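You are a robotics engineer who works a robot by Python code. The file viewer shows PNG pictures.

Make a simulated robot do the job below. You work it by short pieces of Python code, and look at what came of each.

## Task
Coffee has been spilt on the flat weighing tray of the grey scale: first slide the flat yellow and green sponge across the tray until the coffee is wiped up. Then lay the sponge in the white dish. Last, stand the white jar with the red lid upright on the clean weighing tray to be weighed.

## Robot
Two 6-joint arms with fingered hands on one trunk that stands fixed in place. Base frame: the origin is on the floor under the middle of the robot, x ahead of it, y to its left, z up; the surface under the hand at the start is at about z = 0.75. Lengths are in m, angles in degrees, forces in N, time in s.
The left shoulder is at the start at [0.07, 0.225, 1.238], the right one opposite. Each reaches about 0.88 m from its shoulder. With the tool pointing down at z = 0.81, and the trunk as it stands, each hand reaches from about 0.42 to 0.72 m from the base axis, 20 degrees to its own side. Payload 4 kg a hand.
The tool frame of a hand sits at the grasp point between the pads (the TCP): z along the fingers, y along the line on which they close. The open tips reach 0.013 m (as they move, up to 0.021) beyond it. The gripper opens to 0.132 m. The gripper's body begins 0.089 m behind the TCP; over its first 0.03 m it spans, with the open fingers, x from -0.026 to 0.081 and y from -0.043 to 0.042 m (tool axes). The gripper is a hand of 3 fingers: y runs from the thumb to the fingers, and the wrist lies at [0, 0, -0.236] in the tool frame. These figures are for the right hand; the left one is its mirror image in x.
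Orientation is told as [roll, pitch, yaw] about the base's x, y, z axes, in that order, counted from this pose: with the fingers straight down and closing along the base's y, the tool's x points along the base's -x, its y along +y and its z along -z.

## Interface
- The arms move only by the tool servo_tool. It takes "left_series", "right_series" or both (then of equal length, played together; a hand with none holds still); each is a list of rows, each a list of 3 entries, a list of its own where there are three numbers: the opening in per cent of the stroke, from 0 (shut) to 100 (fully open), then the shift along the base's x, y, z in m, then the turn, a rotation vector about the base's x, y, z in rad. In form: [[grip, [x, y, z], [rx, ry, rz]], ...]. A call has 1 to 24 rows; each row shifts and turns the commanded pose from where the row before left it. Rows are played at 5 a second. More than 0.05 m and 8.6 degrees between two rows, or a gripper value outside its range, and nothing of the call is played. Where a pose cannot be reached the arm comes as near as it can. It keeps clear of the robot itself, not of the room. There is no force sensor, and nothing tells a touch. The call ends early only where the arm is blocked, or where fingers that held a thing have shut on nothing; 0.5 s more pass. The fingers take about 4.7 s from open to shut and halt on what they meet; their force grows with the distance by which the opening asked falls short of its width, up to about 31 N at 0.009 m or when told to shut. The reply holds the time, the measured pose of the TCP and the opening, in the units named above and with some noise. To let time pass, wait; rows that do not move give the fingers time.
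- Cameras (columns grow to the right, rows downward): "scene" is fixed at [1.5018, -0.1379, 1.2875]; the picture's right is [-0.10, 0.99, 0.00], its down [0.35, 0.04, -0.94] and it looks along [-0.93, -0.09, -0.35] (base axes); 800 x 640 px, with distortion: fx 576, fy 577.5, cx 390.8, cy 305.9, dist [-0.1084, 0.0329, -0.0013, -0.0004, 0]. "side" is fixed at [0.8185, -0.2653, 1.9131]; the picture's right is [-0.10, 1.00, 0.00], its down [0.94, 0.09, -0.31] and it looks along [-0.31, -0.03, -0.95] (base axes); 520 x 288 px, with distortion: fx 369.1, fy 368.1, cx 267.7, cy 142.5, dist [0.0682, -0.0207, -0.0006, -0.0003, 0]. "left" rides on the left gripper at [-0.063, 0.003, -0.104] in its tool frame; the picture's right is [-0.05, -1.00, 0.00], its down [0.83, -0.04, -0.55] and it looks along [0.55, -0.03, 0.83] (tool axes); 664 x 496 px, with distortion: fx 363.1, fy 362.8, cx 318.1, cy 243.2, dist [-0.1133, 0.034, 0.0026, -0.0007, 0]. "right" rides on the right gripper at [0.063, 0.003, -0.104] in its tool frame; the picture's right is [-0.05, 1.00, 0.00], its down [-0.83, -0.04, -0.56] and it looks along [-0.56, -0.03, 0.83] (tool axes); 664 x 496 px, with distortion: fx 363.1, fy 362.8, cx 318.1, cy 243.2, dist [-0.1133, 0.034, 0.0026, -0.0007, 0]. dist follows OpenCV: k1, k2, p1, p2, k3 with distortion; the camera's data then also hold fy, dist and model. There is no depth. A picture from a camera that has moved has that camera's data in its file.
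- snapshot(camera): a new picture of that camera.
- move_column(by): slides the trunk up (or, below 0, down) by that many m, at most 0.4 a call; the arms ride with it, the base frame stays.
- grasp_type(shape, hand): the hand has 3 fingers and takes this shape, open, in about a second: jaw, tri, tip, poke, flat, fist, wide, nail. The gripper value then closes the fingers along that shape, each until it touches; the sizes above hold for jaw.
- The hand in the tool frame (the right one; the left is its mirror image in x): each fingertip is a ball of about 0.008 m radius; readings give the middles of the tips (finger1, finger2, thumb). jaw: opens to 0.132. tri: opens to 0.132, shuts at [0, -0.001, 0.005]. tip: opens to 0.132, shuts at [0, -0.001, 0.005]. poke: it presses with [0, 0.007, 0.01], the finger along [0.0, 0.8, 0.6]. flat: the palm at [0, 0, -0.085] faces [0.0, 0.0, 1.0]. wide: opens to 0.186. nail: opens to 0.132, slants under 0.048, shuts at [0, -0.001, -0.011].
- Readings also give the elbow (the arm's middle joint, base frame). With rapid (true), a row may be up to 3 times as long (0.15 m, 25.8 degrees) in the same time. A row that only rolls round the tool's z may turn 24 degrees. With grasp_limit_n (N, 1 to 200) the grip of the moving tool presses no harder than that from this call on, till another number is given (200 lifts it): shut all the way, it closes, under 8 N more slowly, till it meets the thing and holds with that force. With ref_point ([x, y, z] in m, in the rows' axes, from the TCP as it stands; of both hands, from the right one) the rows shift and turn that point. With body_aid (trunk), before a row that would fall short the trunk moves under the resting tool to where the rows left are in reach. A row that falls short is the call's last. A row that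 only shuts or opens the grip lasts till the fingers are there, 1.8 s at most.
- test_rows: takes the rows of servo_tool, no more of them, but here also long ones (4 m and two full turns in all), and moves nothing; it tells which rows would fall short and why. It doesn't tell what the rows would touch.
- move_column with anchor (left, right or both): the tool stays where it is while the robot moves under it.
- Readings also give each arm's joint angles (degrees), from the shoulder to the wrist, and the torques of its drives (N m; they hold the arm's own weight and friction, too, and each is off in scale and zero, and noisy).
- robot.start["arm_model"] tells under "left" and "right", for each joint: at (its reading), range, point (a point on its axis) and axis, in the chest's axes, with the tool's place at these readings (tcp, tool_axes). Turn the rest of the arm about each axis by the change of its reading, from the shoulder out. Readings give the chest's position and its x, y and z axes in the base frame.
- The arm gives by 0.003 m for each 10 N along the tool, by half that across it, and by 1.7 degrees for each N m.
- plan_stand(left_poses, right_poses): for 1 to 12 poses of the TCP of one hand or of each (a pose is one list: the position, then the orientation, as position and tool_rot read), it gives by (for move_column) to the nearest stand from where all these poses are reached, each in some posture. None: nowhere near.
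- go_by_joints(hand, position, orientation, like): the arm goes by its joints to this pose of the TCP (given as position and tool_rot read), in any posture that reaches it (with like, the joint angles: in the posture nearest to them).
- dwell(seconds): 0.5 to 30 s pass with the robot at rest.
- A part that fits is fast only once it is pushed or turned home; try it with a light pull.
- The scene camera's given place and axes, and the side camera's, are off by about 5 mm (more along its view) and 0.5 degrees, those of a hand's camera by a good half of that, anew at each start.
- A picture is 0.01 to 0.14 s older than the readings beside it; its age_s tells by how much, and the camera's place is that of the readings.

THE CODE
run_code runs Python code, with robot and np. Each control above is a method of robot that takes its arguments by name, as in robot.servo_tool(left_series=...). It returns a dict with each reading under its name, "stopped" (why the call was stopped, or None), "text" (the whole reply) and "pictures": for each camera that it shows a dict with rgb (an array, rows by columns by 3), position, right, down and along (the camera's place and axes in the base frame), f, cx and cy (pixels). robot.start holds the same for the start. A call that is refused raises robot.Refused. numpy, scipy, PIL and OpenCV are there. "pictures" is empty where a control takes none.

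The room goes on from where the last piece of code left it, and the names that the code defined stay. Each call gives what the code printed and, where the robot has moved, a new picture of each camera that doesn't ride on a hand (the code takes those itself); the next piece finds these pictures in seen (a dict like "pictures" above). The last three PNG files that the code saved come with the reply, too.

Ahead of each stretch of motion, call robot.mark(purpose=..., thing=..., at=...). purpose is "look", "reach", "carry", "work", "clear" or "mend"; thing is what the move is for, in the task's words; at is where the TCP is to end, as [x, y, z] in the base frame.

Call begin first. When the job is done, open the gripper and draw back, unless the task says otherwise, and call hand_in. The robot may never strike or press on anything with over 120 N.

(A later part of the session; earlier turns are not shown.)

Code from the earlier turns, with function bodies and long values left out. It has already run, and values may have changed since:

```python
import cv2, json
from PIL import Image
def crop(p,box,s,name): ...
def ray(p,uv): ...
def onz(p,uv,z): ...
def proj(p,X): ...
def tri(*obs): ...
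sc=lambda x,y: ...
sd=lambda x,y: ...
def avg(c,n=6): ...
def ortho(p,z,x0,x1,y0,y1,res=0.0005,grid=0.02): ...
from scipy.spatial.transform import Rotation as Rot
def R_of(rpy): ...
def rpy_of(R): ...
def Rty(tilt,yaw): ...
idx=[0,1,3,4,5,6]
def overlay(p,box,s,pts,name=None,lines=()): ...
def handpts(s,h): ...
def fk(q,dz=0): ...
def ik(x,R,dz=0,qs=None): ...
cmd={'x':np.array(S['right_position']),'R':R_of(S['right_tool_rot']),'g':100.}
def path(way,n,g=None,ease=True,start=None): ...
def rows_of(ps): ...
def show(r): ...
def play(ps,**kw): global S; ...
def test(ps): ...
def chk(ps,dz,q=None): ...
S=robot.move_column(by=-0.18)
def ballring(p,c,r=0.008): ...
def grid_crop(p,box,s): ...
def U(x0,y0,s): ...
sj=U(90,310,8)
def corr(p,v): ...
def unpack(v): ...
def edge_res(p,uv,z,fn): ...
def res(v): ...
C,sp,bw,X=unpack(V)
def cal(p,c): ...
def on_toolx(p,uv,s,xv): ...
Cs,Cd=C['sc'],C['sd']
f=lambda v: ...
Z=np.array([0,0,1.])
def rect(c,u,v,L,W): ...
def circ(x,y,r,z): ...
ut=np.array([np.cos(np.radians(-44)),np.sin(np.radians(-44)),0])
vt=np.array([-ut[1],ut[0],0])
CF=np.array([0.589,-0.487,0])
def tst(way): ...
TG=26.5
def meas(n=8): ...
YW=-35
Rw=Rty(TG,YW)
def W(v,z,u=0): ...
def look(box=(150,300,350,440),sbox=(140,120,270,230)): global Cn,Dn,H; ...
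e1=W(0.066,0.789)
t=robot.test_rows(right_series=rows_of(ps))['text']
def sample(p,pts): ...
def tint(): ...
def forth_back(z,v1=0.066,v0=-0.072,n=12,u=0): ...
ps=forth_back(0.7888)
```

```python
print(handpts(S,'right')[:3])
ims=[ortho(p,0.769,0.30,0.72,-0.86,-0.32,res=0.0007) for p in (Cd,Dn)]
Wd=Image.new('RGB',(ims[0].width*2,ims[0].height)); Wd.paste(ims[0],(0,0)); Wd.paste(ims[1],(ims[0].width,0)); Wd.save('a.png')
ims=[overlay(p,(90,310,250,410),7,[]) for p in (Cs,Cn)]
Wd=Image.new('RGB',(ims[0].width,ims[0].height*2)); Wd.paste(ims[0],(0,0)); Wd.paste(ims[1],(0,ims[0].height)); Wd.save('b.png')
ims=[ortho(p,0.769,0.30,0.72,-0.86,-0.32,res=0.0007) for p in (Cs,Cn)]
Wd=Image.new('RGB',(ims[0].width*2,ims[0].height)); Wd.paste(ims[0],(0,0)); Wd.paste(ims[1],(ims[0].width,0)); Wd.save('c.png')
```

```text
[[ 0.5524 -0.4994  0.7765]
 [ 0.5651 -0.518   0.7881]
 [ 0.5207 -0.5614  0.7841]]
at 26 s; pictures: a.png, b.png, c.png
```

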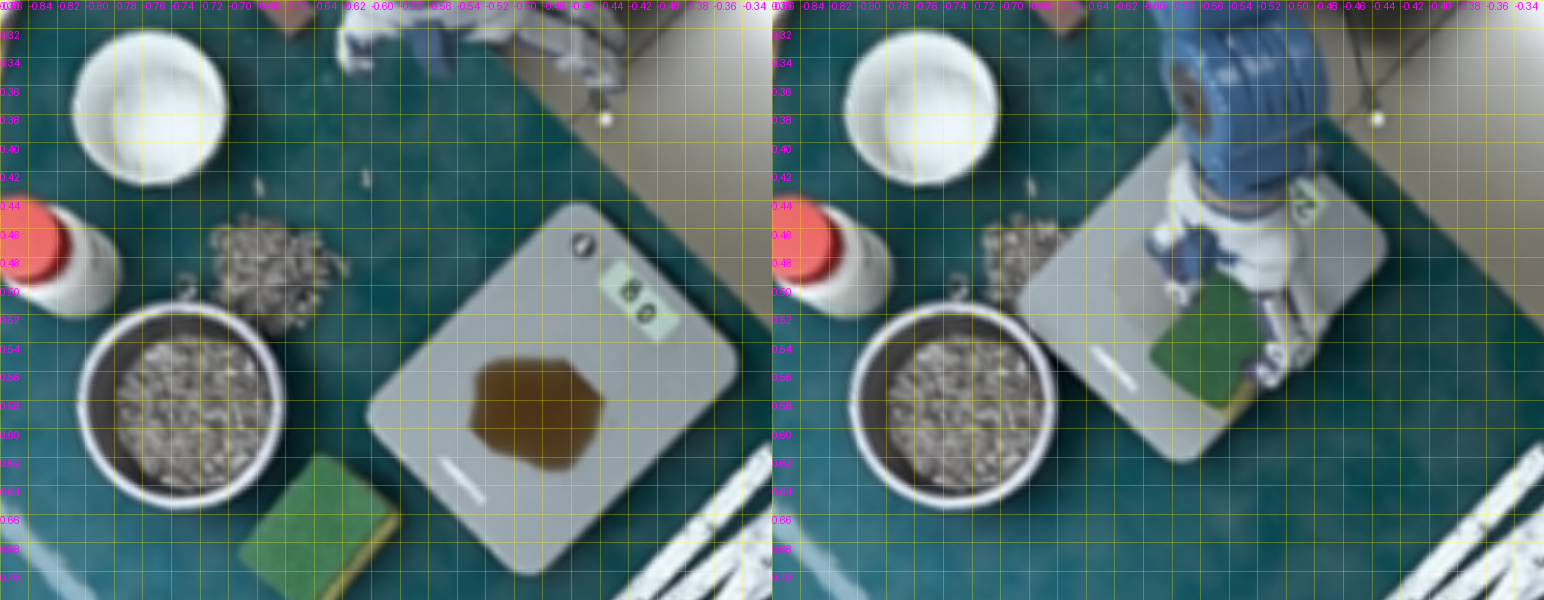

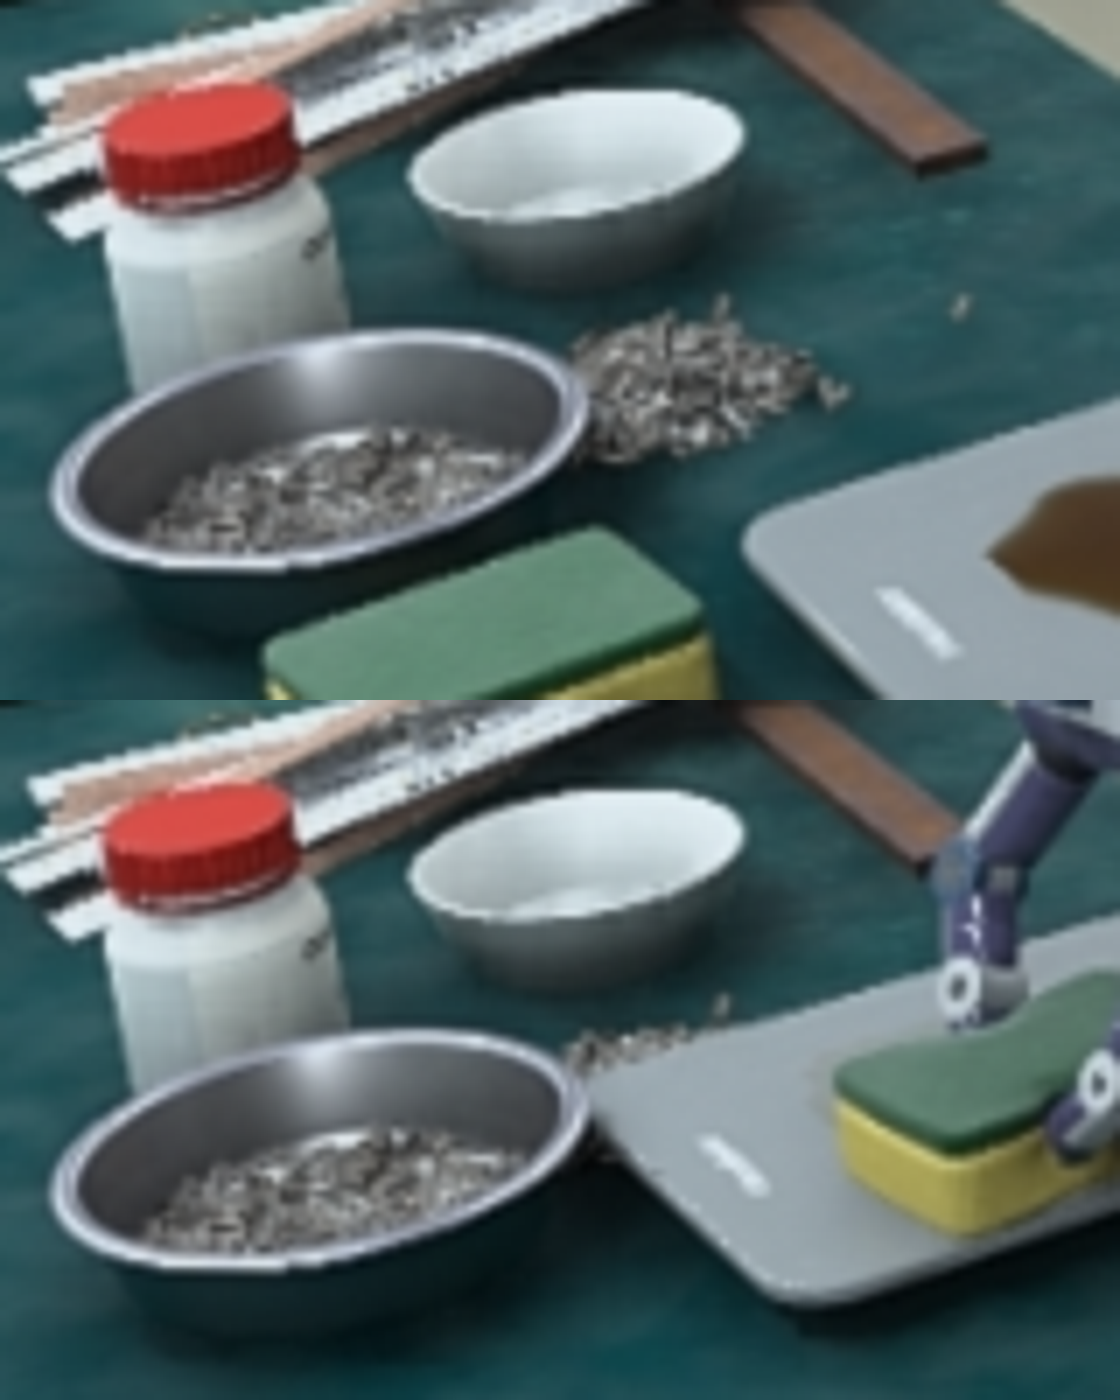

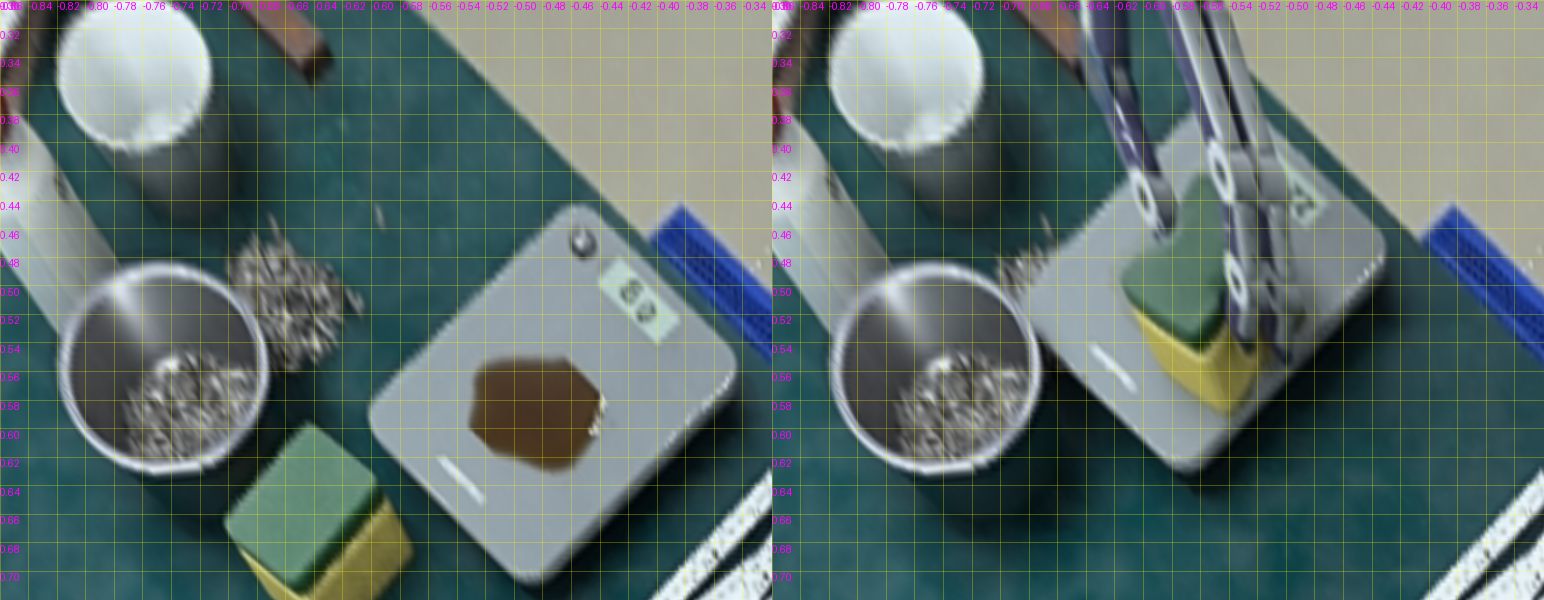

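```python
CF2=CF+np.array([-0.081,-0.086,0])
def W2(v,z,u=0,yaw=YW): return CF2+v*vt+u*ut-0.0045*np.array([np.cos(np.radians(yaw)),np.sin(np.radians(yaw)),0])+z*Z
SC2=np.array([0.571,-0.4735,0])+CF2-CF
q=np.array(S['right_joint angles'])
J=np.array([(fk(q+np.eye(7)[i]*0.01,-0.178)[0]-fk(q,-0.178)[0])/np.radians(0.01) for i in idx])
dt=(np.array(S['right_joint torques'])-np.array([4.5,-10.75,-2.37,2.46,-1.23,-1.1,-0.19]))[idx]
F=np.linalg.lstsq(J*np.array([1,1,1,4,4,4])[:,None],dt*np.array([1,1,1,4,4,4]),rcond=None)[0];print('force change u,v,z',F@ut,F@vt,F[2])
for dz in [-0.12,-0.08,-0.05,-0.02,0.02]:
    print('dz',dz)
    for y in [-25,-35,-44]:
        print('  wipe yaw',y,[(np.round(a).astype(int).tolist(),round(float(e),4)) for a,e in [ik(W2(v,0.79,0,y),Rty(TG,y),dz,q) for v in (0.045,-0.02,-0.068)]])
    for nm,x,R in [('dish',[.374,-.737,.795],Rty(2,-58)),('dishup',[.374,-.737,.84],Rty(2,-58)),('push0',SC2-0.10*vt+0.768*Z,Rty(0,46)),('push1',SC2+0.03*vt+0.768*Z,Rty(0,46)),('push0',SC2-0.12*vt+0.768*Z,Rty(0,-44)),('jar',[.486,-.813,.80],Rty(28,-50)),('jar',[.486,-.813,.80],Rty(32,-50)),('put',[.589,-.487,.82],Rty(28,-20)),('put',[.589,-.487,.82],Rty(32,-10))]:
        a,e=ik(np.array(x),R,dz,q);print('  ',nm,np.round(rpy_of(R)),np.round(a),round(e,4))
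ims=[ortho(p,0.769,0.40,0.48,-0.54,-0.45,res=0.0002,grid=0).rotate(-134,Image.BICUBIC) for p in (Cn,Dn)]
Wd=Image.new('RGB',(ims[0].width*2,ims[0].height)); Wd.paste(ims[0],(0,0)); Wd.paste(ims[1],(ims[0].width,0)); Wd.save('a.png')
```

```text
force change u,v,z 4.081978667114969 -5.904393069853055 -5.749075638641637
dz -0.12
  wipe yaw -25 [([144, 67, 0, 101, 74, 32, 152], 0.0), ([162, 90, 0, 97, 70, 53, 132], 0.0188), ([162, 90, 0, 90, 76, 56, 122], 0.041)]
  wipe yaw -35 [([141, 61, 0, 101, 72, 33, 169], 0.0), ([162, 90, 0, 100, 64, 56, 147], 0.0113), ([162, 90, 0, 94, 68, 59, 139], 0.0346)]
  wipe yaw -44 [([138, 55, 0, 98, 81, 33, 172], 0.0105), ([162, 90, 0, 102, 60, 59, 158], 0.0028), ([162, 90, 0, 97, 63, 61, 152], 0.0267)]
   dish [  0.  -2. -58.] [164.  90.   0.  60.  98.  74. 117.] 0.0004
   dishup [  0.  -2. -58.] [170.  88.   0.  59.  96.  81. 117.] 0.0057
   push0 [ 0.  0. 46.] [147.  77.   0.  78. 110.  59.  30.] 0.0
   push1 [ 0.  0. 46.] [127.  49.   0.  78. 141.  44.  31.] 0.0
   push0 [  0.   0. -44.] [157.  86.   0.  77.  99.  67. 120.] 0.0
   jar [ -0. -28. -50.] [120.  65.   0.  49. 144.  30.  99.] 0.0
   jar [  0. -32. -50.] [126.  69.   0.  55. 128.  25. 110.] 0.0
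   put [  0. -28. -20.] [138.  48.   0.  99.  85.  22. 155.] 0.0
   put [ -0. -32. -10.] [141.  55.   0. 101.  76.  18. 148.] 0.0
dz -0.08
  wipe yaw -25 [([134, 61, 0, 98, 69, 23, 163], 0.0), ([155, 90, 0, 97, 66, 44, 135], 0.0076), ([154, 90, 0, 90, 74, 45, 125], 0.03)]
  wipe yaw -35 [([132, 56, 0, 97, 73, 25, 172], 0.0067), ([155, 90, 0, 99, 60, 48, 150], 0.0003), ([154, 90, 0, 94, 65, 49, 143], 0.0236)]
  wipe yaw -44 [([129, 51, 0, 94, 86, 26, 172], 0.0169), ([143, 74, 0, 100, 62, 40, 172], 0.0009), ([154, 90, 0, 96, 60, 52, 156], 0.0158)]
   dish [  0.  -2. -58.] [135.  77.   0.  58. 127.  56. 110.] 0.0
   dishup [  0.  -2. -58.] [165.  90.   0.  60.  97.  75. 117.] 0.0016
   push0 [ 0.  0. 46.] [132.  70.   0.  75. 124.  48.  25.] 0.0
   push1 [ 0.  0. 46.] [119.  46.   0.  75. 148.  39.  27.] 0.0
   push0 [  0.   0. -44.] [135.  74.   0.  74. 120.  50. 114.] 0.0
   jar [ -0. -28. -50.] [107.  62.   0.  44. 164.  27.  88.] 0.0
   jar [  0. -32. -50.] [112.  64.   0.  51. 151.  19.  97.] 0.0
   put [  0. -28. -20.] [131.  46.   0.  97.  75.  16. 167.] 0.0
   put [ -0. -32. -10.] [132.  52.   0.  98.  60.  13. 167.] 0.0
dz -0.05
  wipe yaw -25 [([126, 56, 0, 95, 64, 16, 172], 0.0024), ([140, 80, 0, 96, 66, 29, 146], 0.0), ([148, 90, 0, 90, 71, 37, 129], 0.0185)]
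  wipe yaw -35 [([124, 52, 0, 93, 77, 19, 172], 0.0128), ([135, 72, 0, 97, 60, 29, 168], 0.0), ([148, 90, 0, 94, 62, 42, 147], 0.0124)]
  wipe yaw -44 [([122, 48, 0, 90, 89, 20, 172], 0.0205), ([134, 69, 0, 95, 67, 30, 172], 0.0114), ([149, 90, 0, 96, 57, 45, 160], 0.0049)]
   dish [  0.  -2. -58.] [170. 101.   0.  60.  85.  71. 118.] 0.009
   dishup [  0.  -2. -58.] [144.  81.   0.  59. 117.  61. 114.] 0.0
   push0 [ 0.  0. 46.] [122.  65.   0.  72. 136.  41.  19.] 0.0
   push1 [ 0.  0. 46.] [113.  44.   0.  72. 154.  37.  23.] 0.0
   push0 [  0.   0. -44.] [123.  68.   0.  71. 133.  42. 107.] 0.0
   jar [ -0. -28. -50.] [103.  61.   0.  46. 164.  21.  91.] 0.01
   jar [  0. -32. -50.] [104.  62.   0.  49. 164.  16.  90.] 0.0044
   put [  0. -28. -20.] [125.  43.   0.  94.  72.  12. 172.] 0.0037
   put [ -0. -32. -10.] [126.  49.   0.  94.  58.   8. 172.] 0.007
dz -0.02
  wipe yaw -25 [([118, 52, 0, 90, 69, 10, 172], 0.0099), ([126, 69, 0, 92, 58, 16, 165], 0.0), ([143, 90, 0, 90, 67, 30, 133], 0.0041)]
  wipe yaw -35 [([117, 48, 0, 88, 81, 13, 172], 0.0172), ([125, 65, 0, 92, 63, 19, 172], 0.0087), ([137, 84, 0, 93, 58, 29, 157], 0.0)]
  wipe yaw -44 [([115, 44, 0, 86, 93, 16, 172], 0.023), ([123, 60, 0, 90, 76, 20, 172], 0.0188), ([134, 79, 0, 94, 57, 30, 172], 0.0048)]
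   dish [  0.  -2. -58.] [107.  67.   0.  50. 159.  46.  96.] 0.0
   dishup [  0.  -2. -58.] [170. 100.   0.  60.  86.  72. 118.] 0.0061
   push0 [ 0.  0. 46.] [112.  61.   0.  68. 149.  36.  11.] 0.0
   push1 [ 0.  0. 46.] [106.  42.   0.  68. 162.  34.  18.] 0.0
   push0 [  0.   0. -44.] [112.  63.   0.  67. 148.  37.  99.] 0.0
   jar [ -0. -28. -50.] [ 98.  58.   0.  47. 164.  16.  95.] 0.0207
   jar [  0. -32. -50.] [ 98.  59.   0.  49. 164.  11.  95.] 0.0154
   put [  0. -28. -20.] [119.  41.   0.  89.  75.   8. 172.] 0.0091
   put [ -0. -32. -10.] [120.  45.   0.  90.  61.   3. 172.] 0.015
dz 0.02
  wipe yaw -25 [([108, 46, 0, 82, 75, 3, 172], 0.0165), ([113, 59, 0, 85, 62, 5, 172], 0.0119), ([158, 111, 0, 86, 57, 42, 119], 0.0)]
  wipe yaw -35 [([107, 43, 0, 81, 87, 7, 172], 0.0208), ([112, 56, 0, 84, 74, 8, 172], 0.0183), ([117, 67, 0, 86, 62, 11, 172], 0.0115)]
  wipe yaw -44 [([106, 40, 0, 80, 98, 11, 172], 0.0244), ([110, 52, 0, 82, 86, 11, 172], 0.0236), ([115, 63, 0, 84, 75, 13, 172], 0.0191)]
   dish [  0.  -2. -58.] [170. 109.   0.  59.  78.  64. 117.] 0.023
   dishup [  0.  -2. -58.] [110.  68.   0.  51. 156.  46.  97.] 0.0
   push0 [ 0.  0. 46.] [101.  55.   0.  64. 164.  32.   3.] 0.0034
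   push1 [ 0.  0. 46.] [100.  39.   0.  67. 164.  29.  19.] 0.0111
   push0 [  0.   0. -44.] [101.  58.   0.  63. 164.  33.  90.] 0.0036
   jar [ -0. -28. -50.] [ 89.  57.   0.  51.  93.  -4. 172.] 0.0413
   jar [  0. -32. -50.] [ 87.  56.   0.  49.  95.  -5. 172.] 0.0293
   put [  0. -28. -20.] [110.  37.   0.  83.  79.   4. 172.] 0.0145
   put [ -0. -32. -10.] [111.  42.   0.  88. 159. -11.  78.] 0.0
at 26 s; pictures: a.png
```

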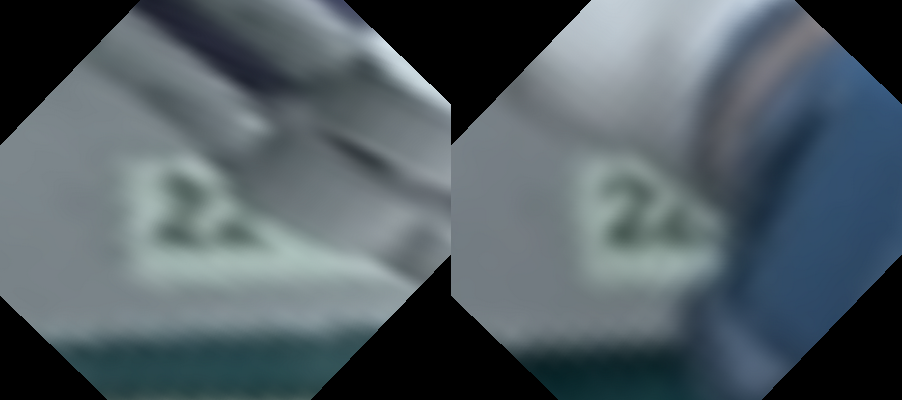

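```python
def tintH(p):
    a=p['rgb'].astype(float)
    i=a[140:165,40:70].reshape(-1,3).mean(0);o=a[175:195,10:28].reshape(-1,3).mean(0);o2=a[95:115,8:35].reshape(-1,3).mean(0)
    print(i,o,o2,2*i/(o+o2))
def tint2(c,vin=(-0.035,-0.015),vout=(-0.07,-0.055),cams=None):
    inn=np.array([c+a*ut+b*vt+0.769*Z for a in np.linspace(0.0,0.02,8) for b in np.linspace(*vin,6)])
    out=np.array([c+a*ut+b*vt+0.769*Z for a in np.linspace(0.0,0.02,8) for b in np.linspace(*vout,6)])
    for p in cams:
        a,b=sample(p,inn).mean(0),sample(p,out).mean(0);print(a,b,a/b)
tintH(H);tint2(CF2,cams=[Dn,H]);Hold=H
S=robot.dwell(seconds=3);print(S['t'])
look();tintH(H);tint2(CF2,cams=[Dn,H])
```

```text
[185.2467 185.1867 180.4947] [193.6083 196.7    199.5361] [182.9741 186.1685 188.8185] [0.9838 0.9674 0.9295]
[146.3154 153.4574 155.3306] [157.8624 169.6185 176.9022] [0.9269 0.9047 0.8781]
[185.2599 184.1581 179.3457] [173.4357 175.6519 178.0606] [1.0682 1.0484 1.0072]
29.4
[195.3    196.0107 192.8867] [202.6194 205.8722 208.7028] [191.5648 194.9111 197.6796] [0.9909 0.9781 0.9493]
[147.4777 155.7416 158.7278] [157.9485 169.8386 177.0927] [0.9337 0.917  0.8963]
[195.1331 195.0018 191.7101] [181.7658 184.0744 186.5204] [1.0735 1.0594 1.0278]
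at 29 s; pictures: scene, side, a.png, b.png, c.png
```

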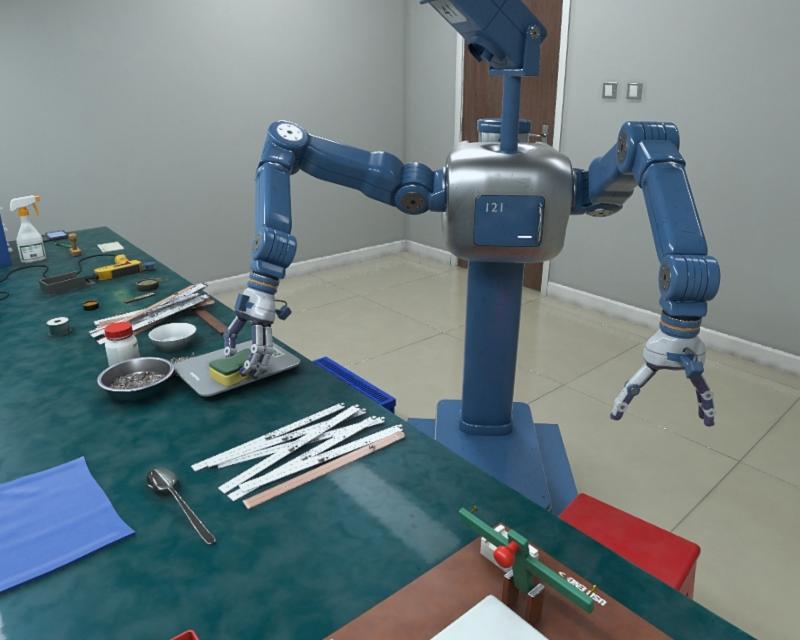

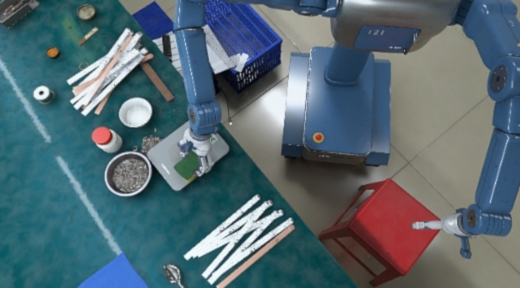

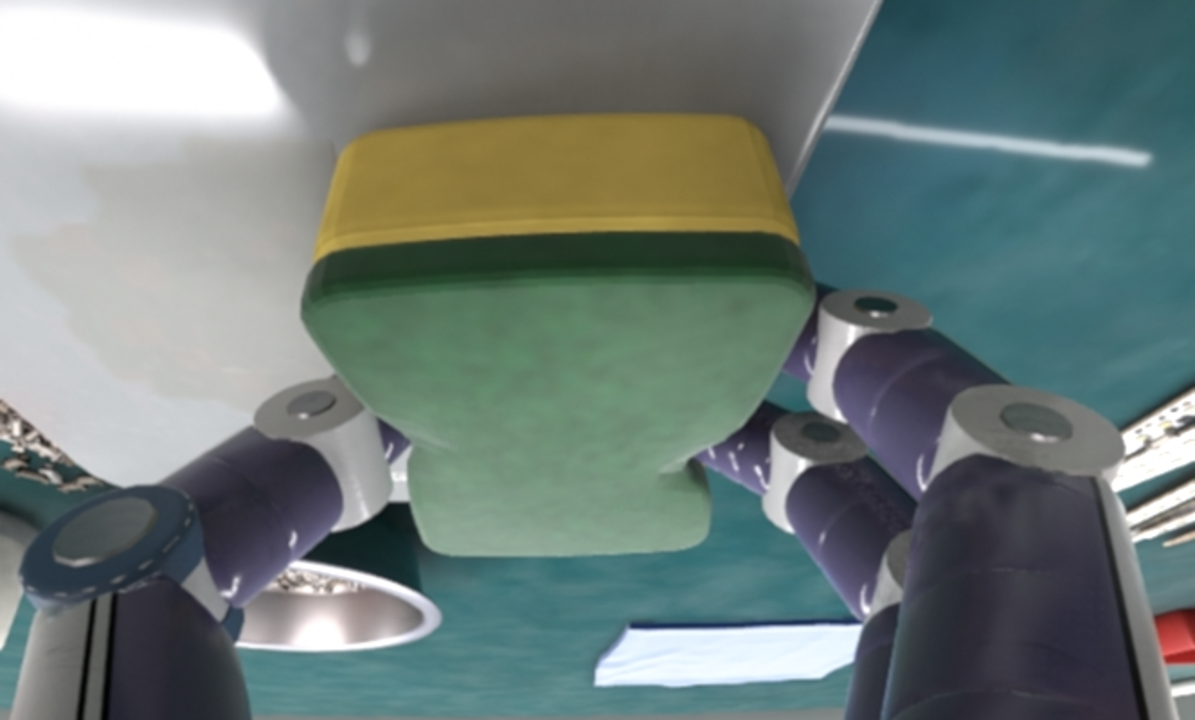

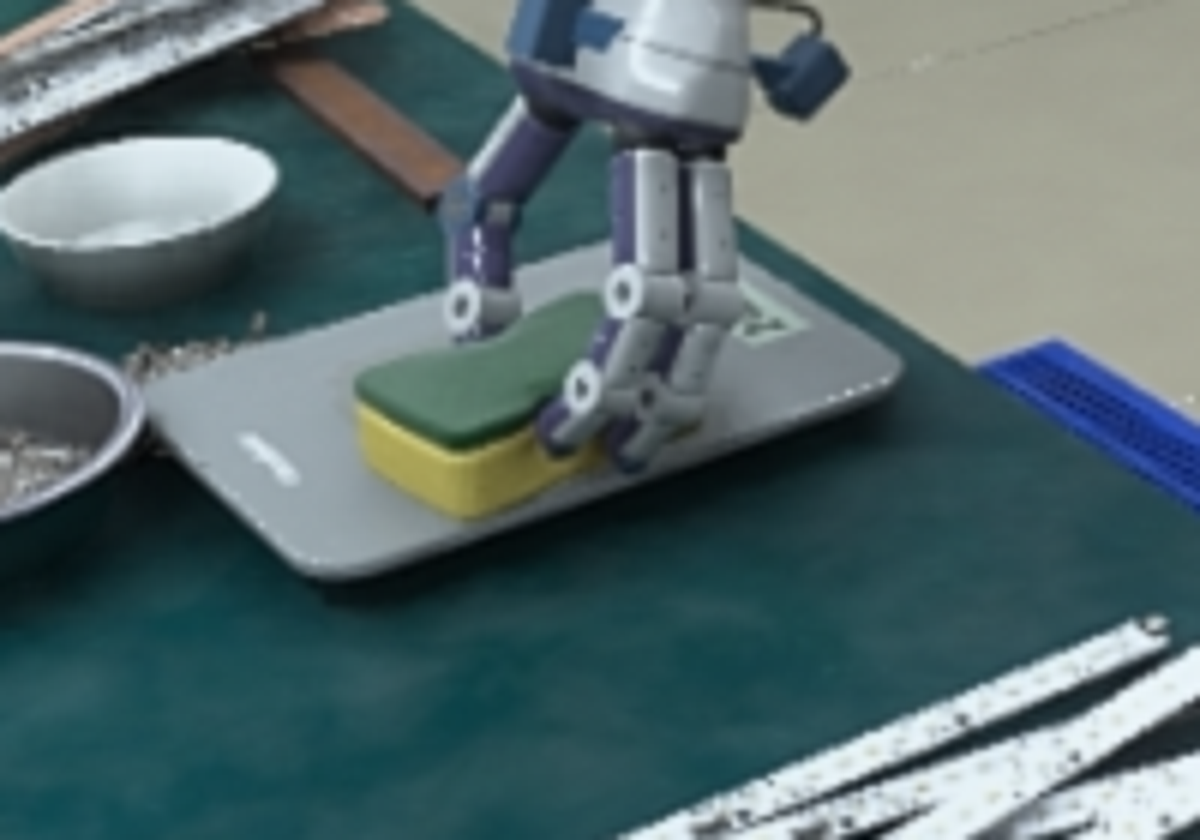

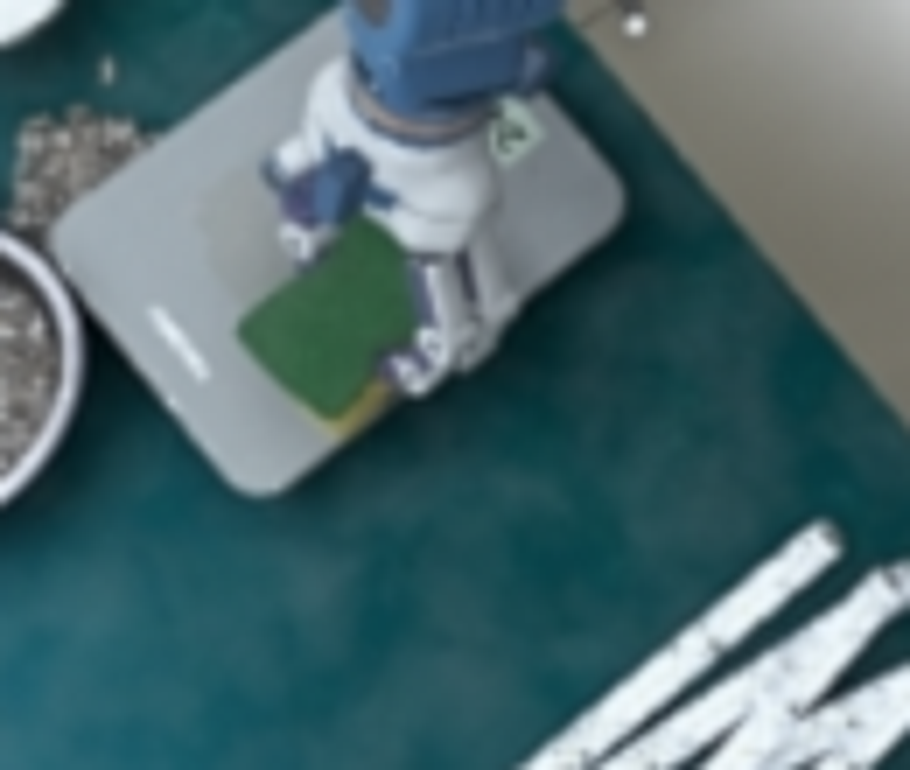

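```python
DC=np.array([0.3805,-0.7495,0])
print('outer base r',np.linalg.norm((onz(Cs,sj(655,336),0.7505)-DC)[:2]))
for z in [0.753,0.756]: print('inner floor r',z,np.linalg.norm((onz(Cs,sj(665,215),z)-DC)[:2]))
L=[circ(DC[0],DC[1],r,z) for r,z in [(0.0535,0.7832),(0.036,0.754)]]
overlay(Cs,(140,312,206,360),14,[],'a.png',L+[circ(DC[0],DC[1],0.039,0.7505)])
im1=overlay(C['h0'],(0,20,120,260),4,[],None,L);im2=overlay(Cd,(110,88,162,138),16,[],None,L)
Wd=Image.new('RGB',(im1.width+im2.width,im1.height));Wd.paste(im1,(0,0));Wd.paste(im2,(im1.width,0));Wd.save('b.png')
# rigid sponge in cone
Ls,Ws,Hs,rc=0.096,0.065,0.0315,0.007
a=np.linspace(0,np.pi/2,6);edge=[(x,Ws/2) for x in np.linspace(-Ls/2+rc,Ls/2-rc,80)]+[(s*(Ls/2-rc+rc*np.cos(t)),Ws/2-rc+rc*np.sin(t)) for t in a for s in (1,-1)]
B=np.array([(x,y,z) for x,y in edge for z in (-Hs/2,0,Hs/2)])
def floor_z(r): return np.where(r>0.0535,0.7505,np.interp(r,[0,0.036,0.051,0.0535],[0.754,0.754,0.783,0.783]))
for sl in [0,10,15,20,24,27,30,35,40,45]:
    Pn=B@Rot.from_euler('y',sl,degrees=True).as_matrix().T
    best=min((float(np.max(floor_z(np.hypot(Pn[:,0]+u,Pn[:,1]))-Pn[:,2])),float(u)) for u in np.arange(-0.04,0.01,0.0005));print(sl,np.round(best,4))
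```

```text
outer base r 0.03878011905746799
inner floor r 0.753 0.04284602250523282
inner floor r 0.756 0.035455185583623504
0 [ 0.7988 -0.04  ]
10 [ 0.7939 -0.0105]
15 [ 0.7919 -0.012 ]
20 [ 0.7902 -0.0135]
24 [ 0.7892 -0.015 ]
27 [ 0.7898 -0.018 ]
30 [ 0.7916 -0.0225]
35 [ 0.7944 -0.0285]
40 [ 0.7969 -0.0315]
45 [ 0.7991 -0.033 ]
at 29 s; pictures: a.png, b.png
```

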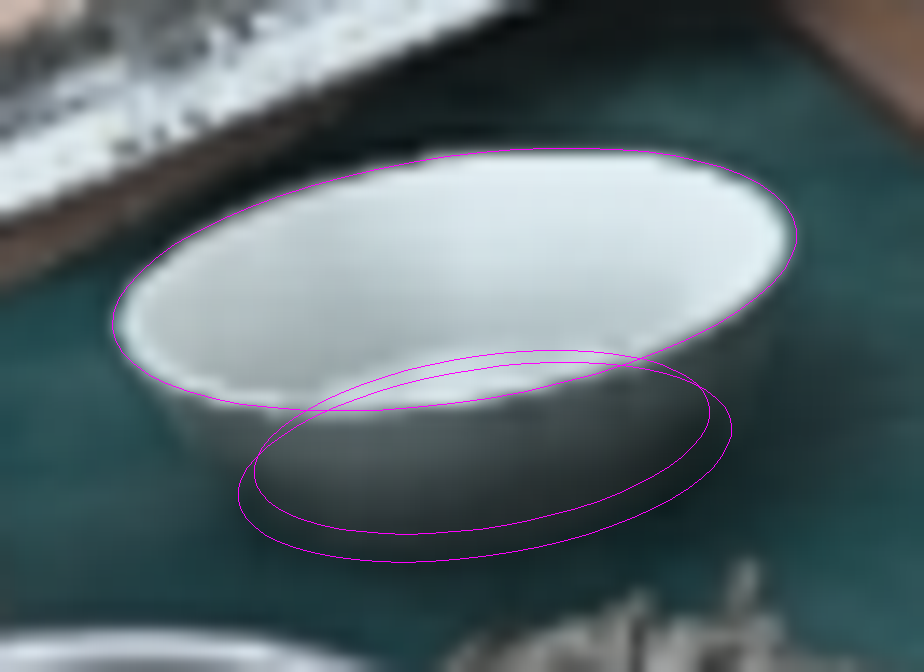

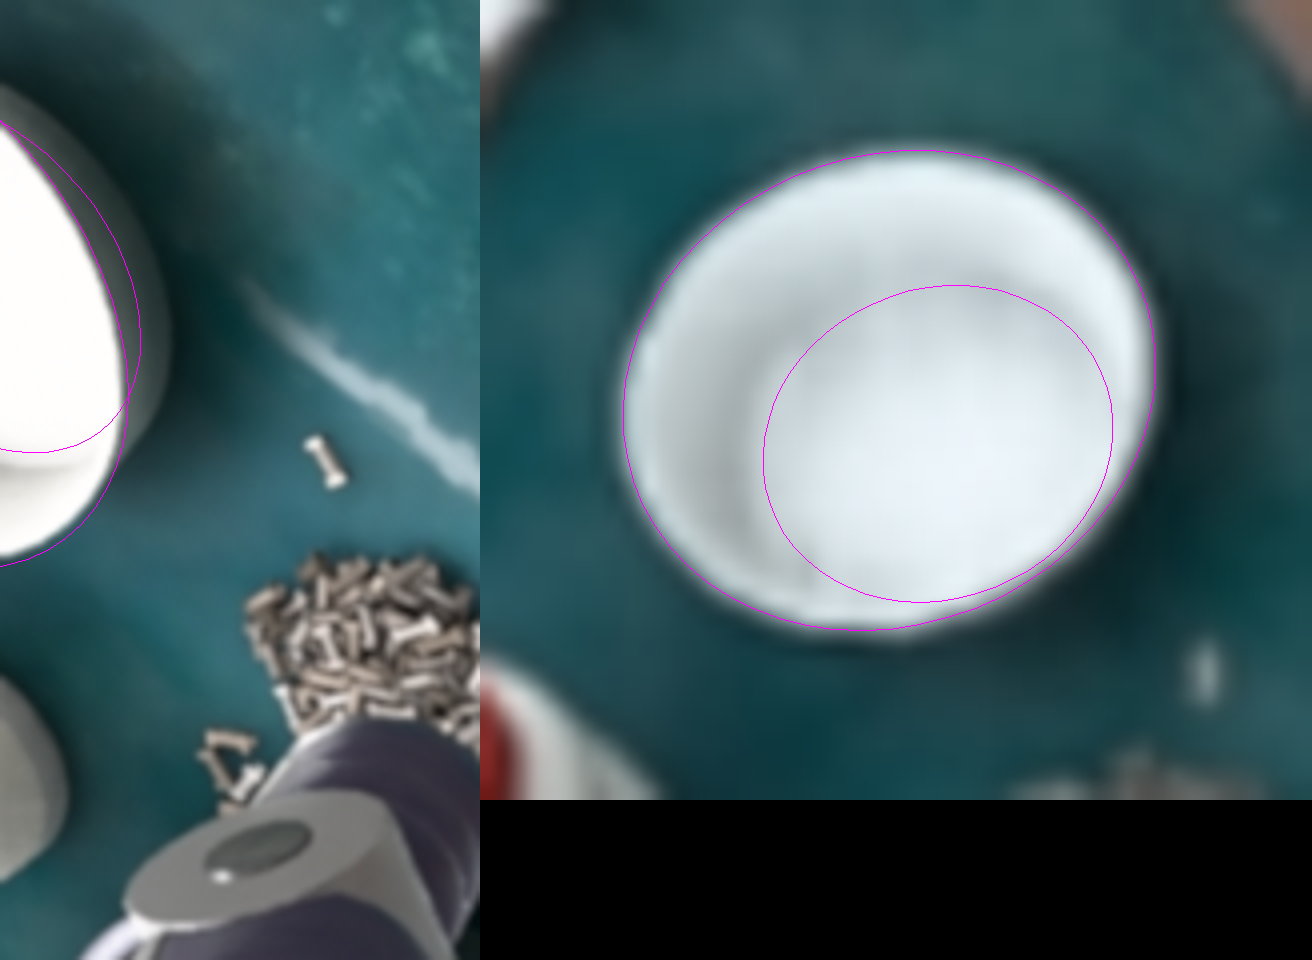

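```python
def uv_(yaw): a=np.radians(yaw);return np.array([np.cos(a),np.sin(a),0]),np.array([-np.sin(a),np.cos(a),0])
q=np.array(S['right_joint angles']);qg=np.array([125,60,0,60,130,50,110.])
for dz in [-0.118,-0.108,-0.098]:
    print('dz',dz)
    for y in [-44,-60,-75]:
      for t in [0,2]:
        print('  dish',y,t,[(np.round(a).astype(int).tolist(),round(float(e),4)) for a,e in [ik(DC-0.017*uv_(y)[0]+z*Z,Rty(t,y),dz,qg) for z in (0.80,0.845)]])
    for nm,x,R in [('pull0',SC2-0.062*vt+0.775*Z,R_of([12,0,-44])),('pull0up',SC2-0.075*vt+0.82*Z,R_of([10,0,-44])),('pull1',SC2+0.078*vt+0.775*Z,R_of([12,0,-44])),('jar',[.486,-.813,.80],Rty(28,-35)),('jar',[.486,-.813,.80],Rty(30,-35)),('jarup',[.47,-.80,.88],Rty(30,-35)),('mid',[.53,-.65,.87],Rty(30,-28)),('mid',[.55,-.65,.87],Rty(30,-28)),('put',[.589,-.487,.82],Rty(30,-20))]:
        a,e=ik(np.array(x),R,dz,qg);print('  ',nm,np.round(rpy_of(R)),np.round(a),round(e,4))
print(R_of([12,0,-44])@np.array([0,-0.047,0.004]))
```

```text
dz -0.118
  dish -44 0 [([155, 84, 0, 58, 109, 71, 100], 0.0), ([170, 88, 0, 58, 98, 82, 101], 0.0037)]
  dish -44 2 [([164, 90, 0, 59, 98, 75, 102], 0.0039), ([170, 88, 0, 58, 97, 82, 102], 0.009)]
  dish -60 0 [([152, 83, 0, 58, 112, 69, 116], 0.0), ([170, 88, 0, 59, 98, 82, 118], 0.003)]
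  dish -60 2 [([165, 90, 0, 60, 97, 75, 120], 0.0027), ([170, 88, 0, 59, 97, 81, 119], 0.0078)]
  dish -75 0 [([149, 81, 0, 58, 115, 68, 131], 0.0), ([170, 88, 0, 59, 98, 82, 134], 0.0015)]
  dish -75 2 [([165, 90, 0, 61, 97, 74, 136], 0.0005), ([170, 88, 0, 60, 96, 81, 135], 0.0056)]
   pull0 [ 12.   0. -44.] [151.  81.   0.  78. 118.  57. 114.] 0.0
   pull0up [ 10.   0. -44.] [170.  90.   0.  77. 102.  75. 119.] 0.0063
   pull1 [ 12.   0. -44.] [127.  49.   0.  78. 158.  39. 109.] 0.0
   jar [  0. -28. -35.] [117.  67.   0.  45. 164.  33.  67.] 0.001
   jar [  0. -30. -35.] [120.  69.   0.  47. 161.  30.  68.] 0.0
   jarup [  0. -30. -35.] [170.  87.   0.  59.  96.  53.  95.] 0.0041
   mid [ -0. -30. -28.] [170.  86.   0.  87.  80.  54. 121.] 0.0068
   mid [ -0. -30. -28.] [158.  76.   0.  85.  90.  42. 122.] 0.0
   put [ -0. -30. -20.] [138.  49.   0. 101.  75.  21. 163.] 0.0
dz -0.108
  dish -44 0 [([148, 82, 0, 57, 115, 67, 99], 0.0), ([170, 89, 0, 58, 97, 82, 102], 0.0029)]
  dish -44 2 [([162, 90, 0, 59, 99, 72, 102], 0.0024), ([170, 89, 0, 58, 96, 81, 102], 0.0082)]
  dish -60 0 [([147, 81, 0, 58, 117, 66, 115], 0.0), ([170, 89, 0, 59, 97, 81, 118], 0.0022)]
  dish -60 2 [([163, 90, 0, 61, 98, 72, 120], 0.0012), ([170, 89, 0, 59, 96, 81, 119], 0.007)]
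  dish -75 0 [([144, 79, 0, 58, 120, 65, 129], 0.0), ([170, 89, 0, 60, 97, 81, 134], 0.0007)]
  dish -75 2 [([154, 85, 0, 61, 106, 68, 134], 0.0), ([170, 89, 0, 60, 95, 80, 135], 0.0048)]
   pull0 [ 12.   0. -44.] [146.  78.   0.  77. 123.  53. 112.] 0.0
   pull0up [ 10.   0. -44.] [168.  90.   0.  77. 102.  73. 119.] 0.0051
   pull1 [ 12.   0. -44.] [125.  48.   0.  77. 160.  38. 107.] 0.0
   jar [  0. -28. -35.] [117.  67.   0.  46. 164.  31.  67.] 0.004
   jar [  0. -30. -35.] [118.  68.   0.  47. 164.  28.  66.] 0.0016
   jarup [  0. -30. -35.] [170.  89.   0.  59.  95.  52.  95.] 0.0032
   mid [ -0. -30. -28.] [170.  88.   0.  87.  78.  53. 121.] 0.0056
   mid [ -0. -30. -28.] [156.  75.   0.  84.  91.  40. 123.] 0.0
   put [ -0. -30. -20.] [137.  48.   0. 100.  73.  20. 167.] 0.0
dz -0.098
  dish -44 0 [([142, 80, 0, 57, 121, 63, 97], 0.0), ([169, 90, 0, 58, 96, 81, 102], 0.0021)]
  dish -44 2 [([160, 90, 0, 60, 100, 70, 102], 0.0006), ([169, 90, 0, 58, 96, 80, 102], 0.0073)]
  dish -60 0 [([141, 79, 0, 57, 122, 63, 113], 0.0), ([170, 90, 0, 59, 96, 80, 119], 0.0013)]
  dish -60 2 [([155, 86, 0, 61, 106, 67, 119], 0.0), ([170, 90, 0, 60, 95, 80, 119], 0.0061)]
  dish -75 0 [([139, 78, 0, 57, 124, 62, 128], 0.0), ([166, 88, 0, 60, 100, 78, 134], 0.0)]
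  dish -75 2 [([148, 82, 0, 60, 113, 63, 133], 0.0), ([170, 90, 0, 61, 94, 80, 135], 0.0039)]
   pull0 [ 12.   0. -44.] [141.  76.   0.  76. 128.  50. 109.] 0.0
   pull0up [ 10.   0. -44.] [166.  90.   0.  78. 102.  71. 118.] 0.0036
   pull1 [ 12.   0. -44.] [123.  48.   0.  77. 162.  37. 106.] 0.0
   jar [  0. -28. -35.] [116.  67.   0.  47. 164.  29.  68.] 0.0071
   jar [  0. -30. -35.] [117.  68.   0.  49. 164.  26.  67.] 0.0049
   jarup [  0. -30. -35.] [170.  90.   0.  59.  93.  51.  95.] 0.0022
   mid [ -0. -30. -28.] [170.  89.   0.  87.  76.  53. 121.] 0.0044
   mid [ -0. -30. -28.] [154.  74.   0.  84.  91.  37. 123.] 0.0
   put [ -0. -30. -20.] [135.  48.   0.  99.  70.  19. 170.] 0.0
[-0.0314 -0.0325 -0.0137]
at 29 s; pictures: none, as the robot has not moved
```

```python
YD=-65;ud,vd=uv_(YD)
DP=DC-0.0175*ud+0.800*Z
robot.mark(purpose='carry',thing='yellow and green sponge',at=[round(float(a),4) for a in DP])
S=robot.move_column(by=0.07)
cmd['x']=cmd['x']+[0,0,0.07];show(S)
print(robot.test_rows(right_series=[[35,[0,0,0],[0,0,0]]])['text'],handpts(S,'right')[:3])
look(box=(140,270,330,420),sbox=(115,95,245,205))
```

```text
stopped None t 30.9
right_position [0.5363, -0.5367, 0.8561]
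right_tool_rot [-0.2, -26.4, -35.1]
right_opening 0.0418
right_fingertips [[0.0121, 0.0299, 0.0055], [-0.0119, 0.0305, 0.0061], [-0.0001, -0.0309, 0.0047]]
right_joint angles [153.9, 66.0, 0.0, 104.2, 76.7, 44.3, 159.5]
right_joint torques [5.38, -9.92, -2.43, 3.52, -1.45, -1.19, -0.2]
chest position [0.0217, -0.0005, 1.1283]
cmd [ 0.5353 -0.5362  0.8588] [  0.  -26.5 -35. ]
every row is in reach
right fingertips at the last pose, as now bent (base frame): [[0.547, -0.507, 0.846], [0.564, -0.52, 0.857], [0.52, -0.563, 0.852]] [[ 0.5467 -0.5075  0.8457]
 [ 0.5648 -0.5195  0.8558]
 [ 0.5203 -0.5632  0.852 ]]
at 31 s; pictures: scene, side, a.png, b.png, c.png
```

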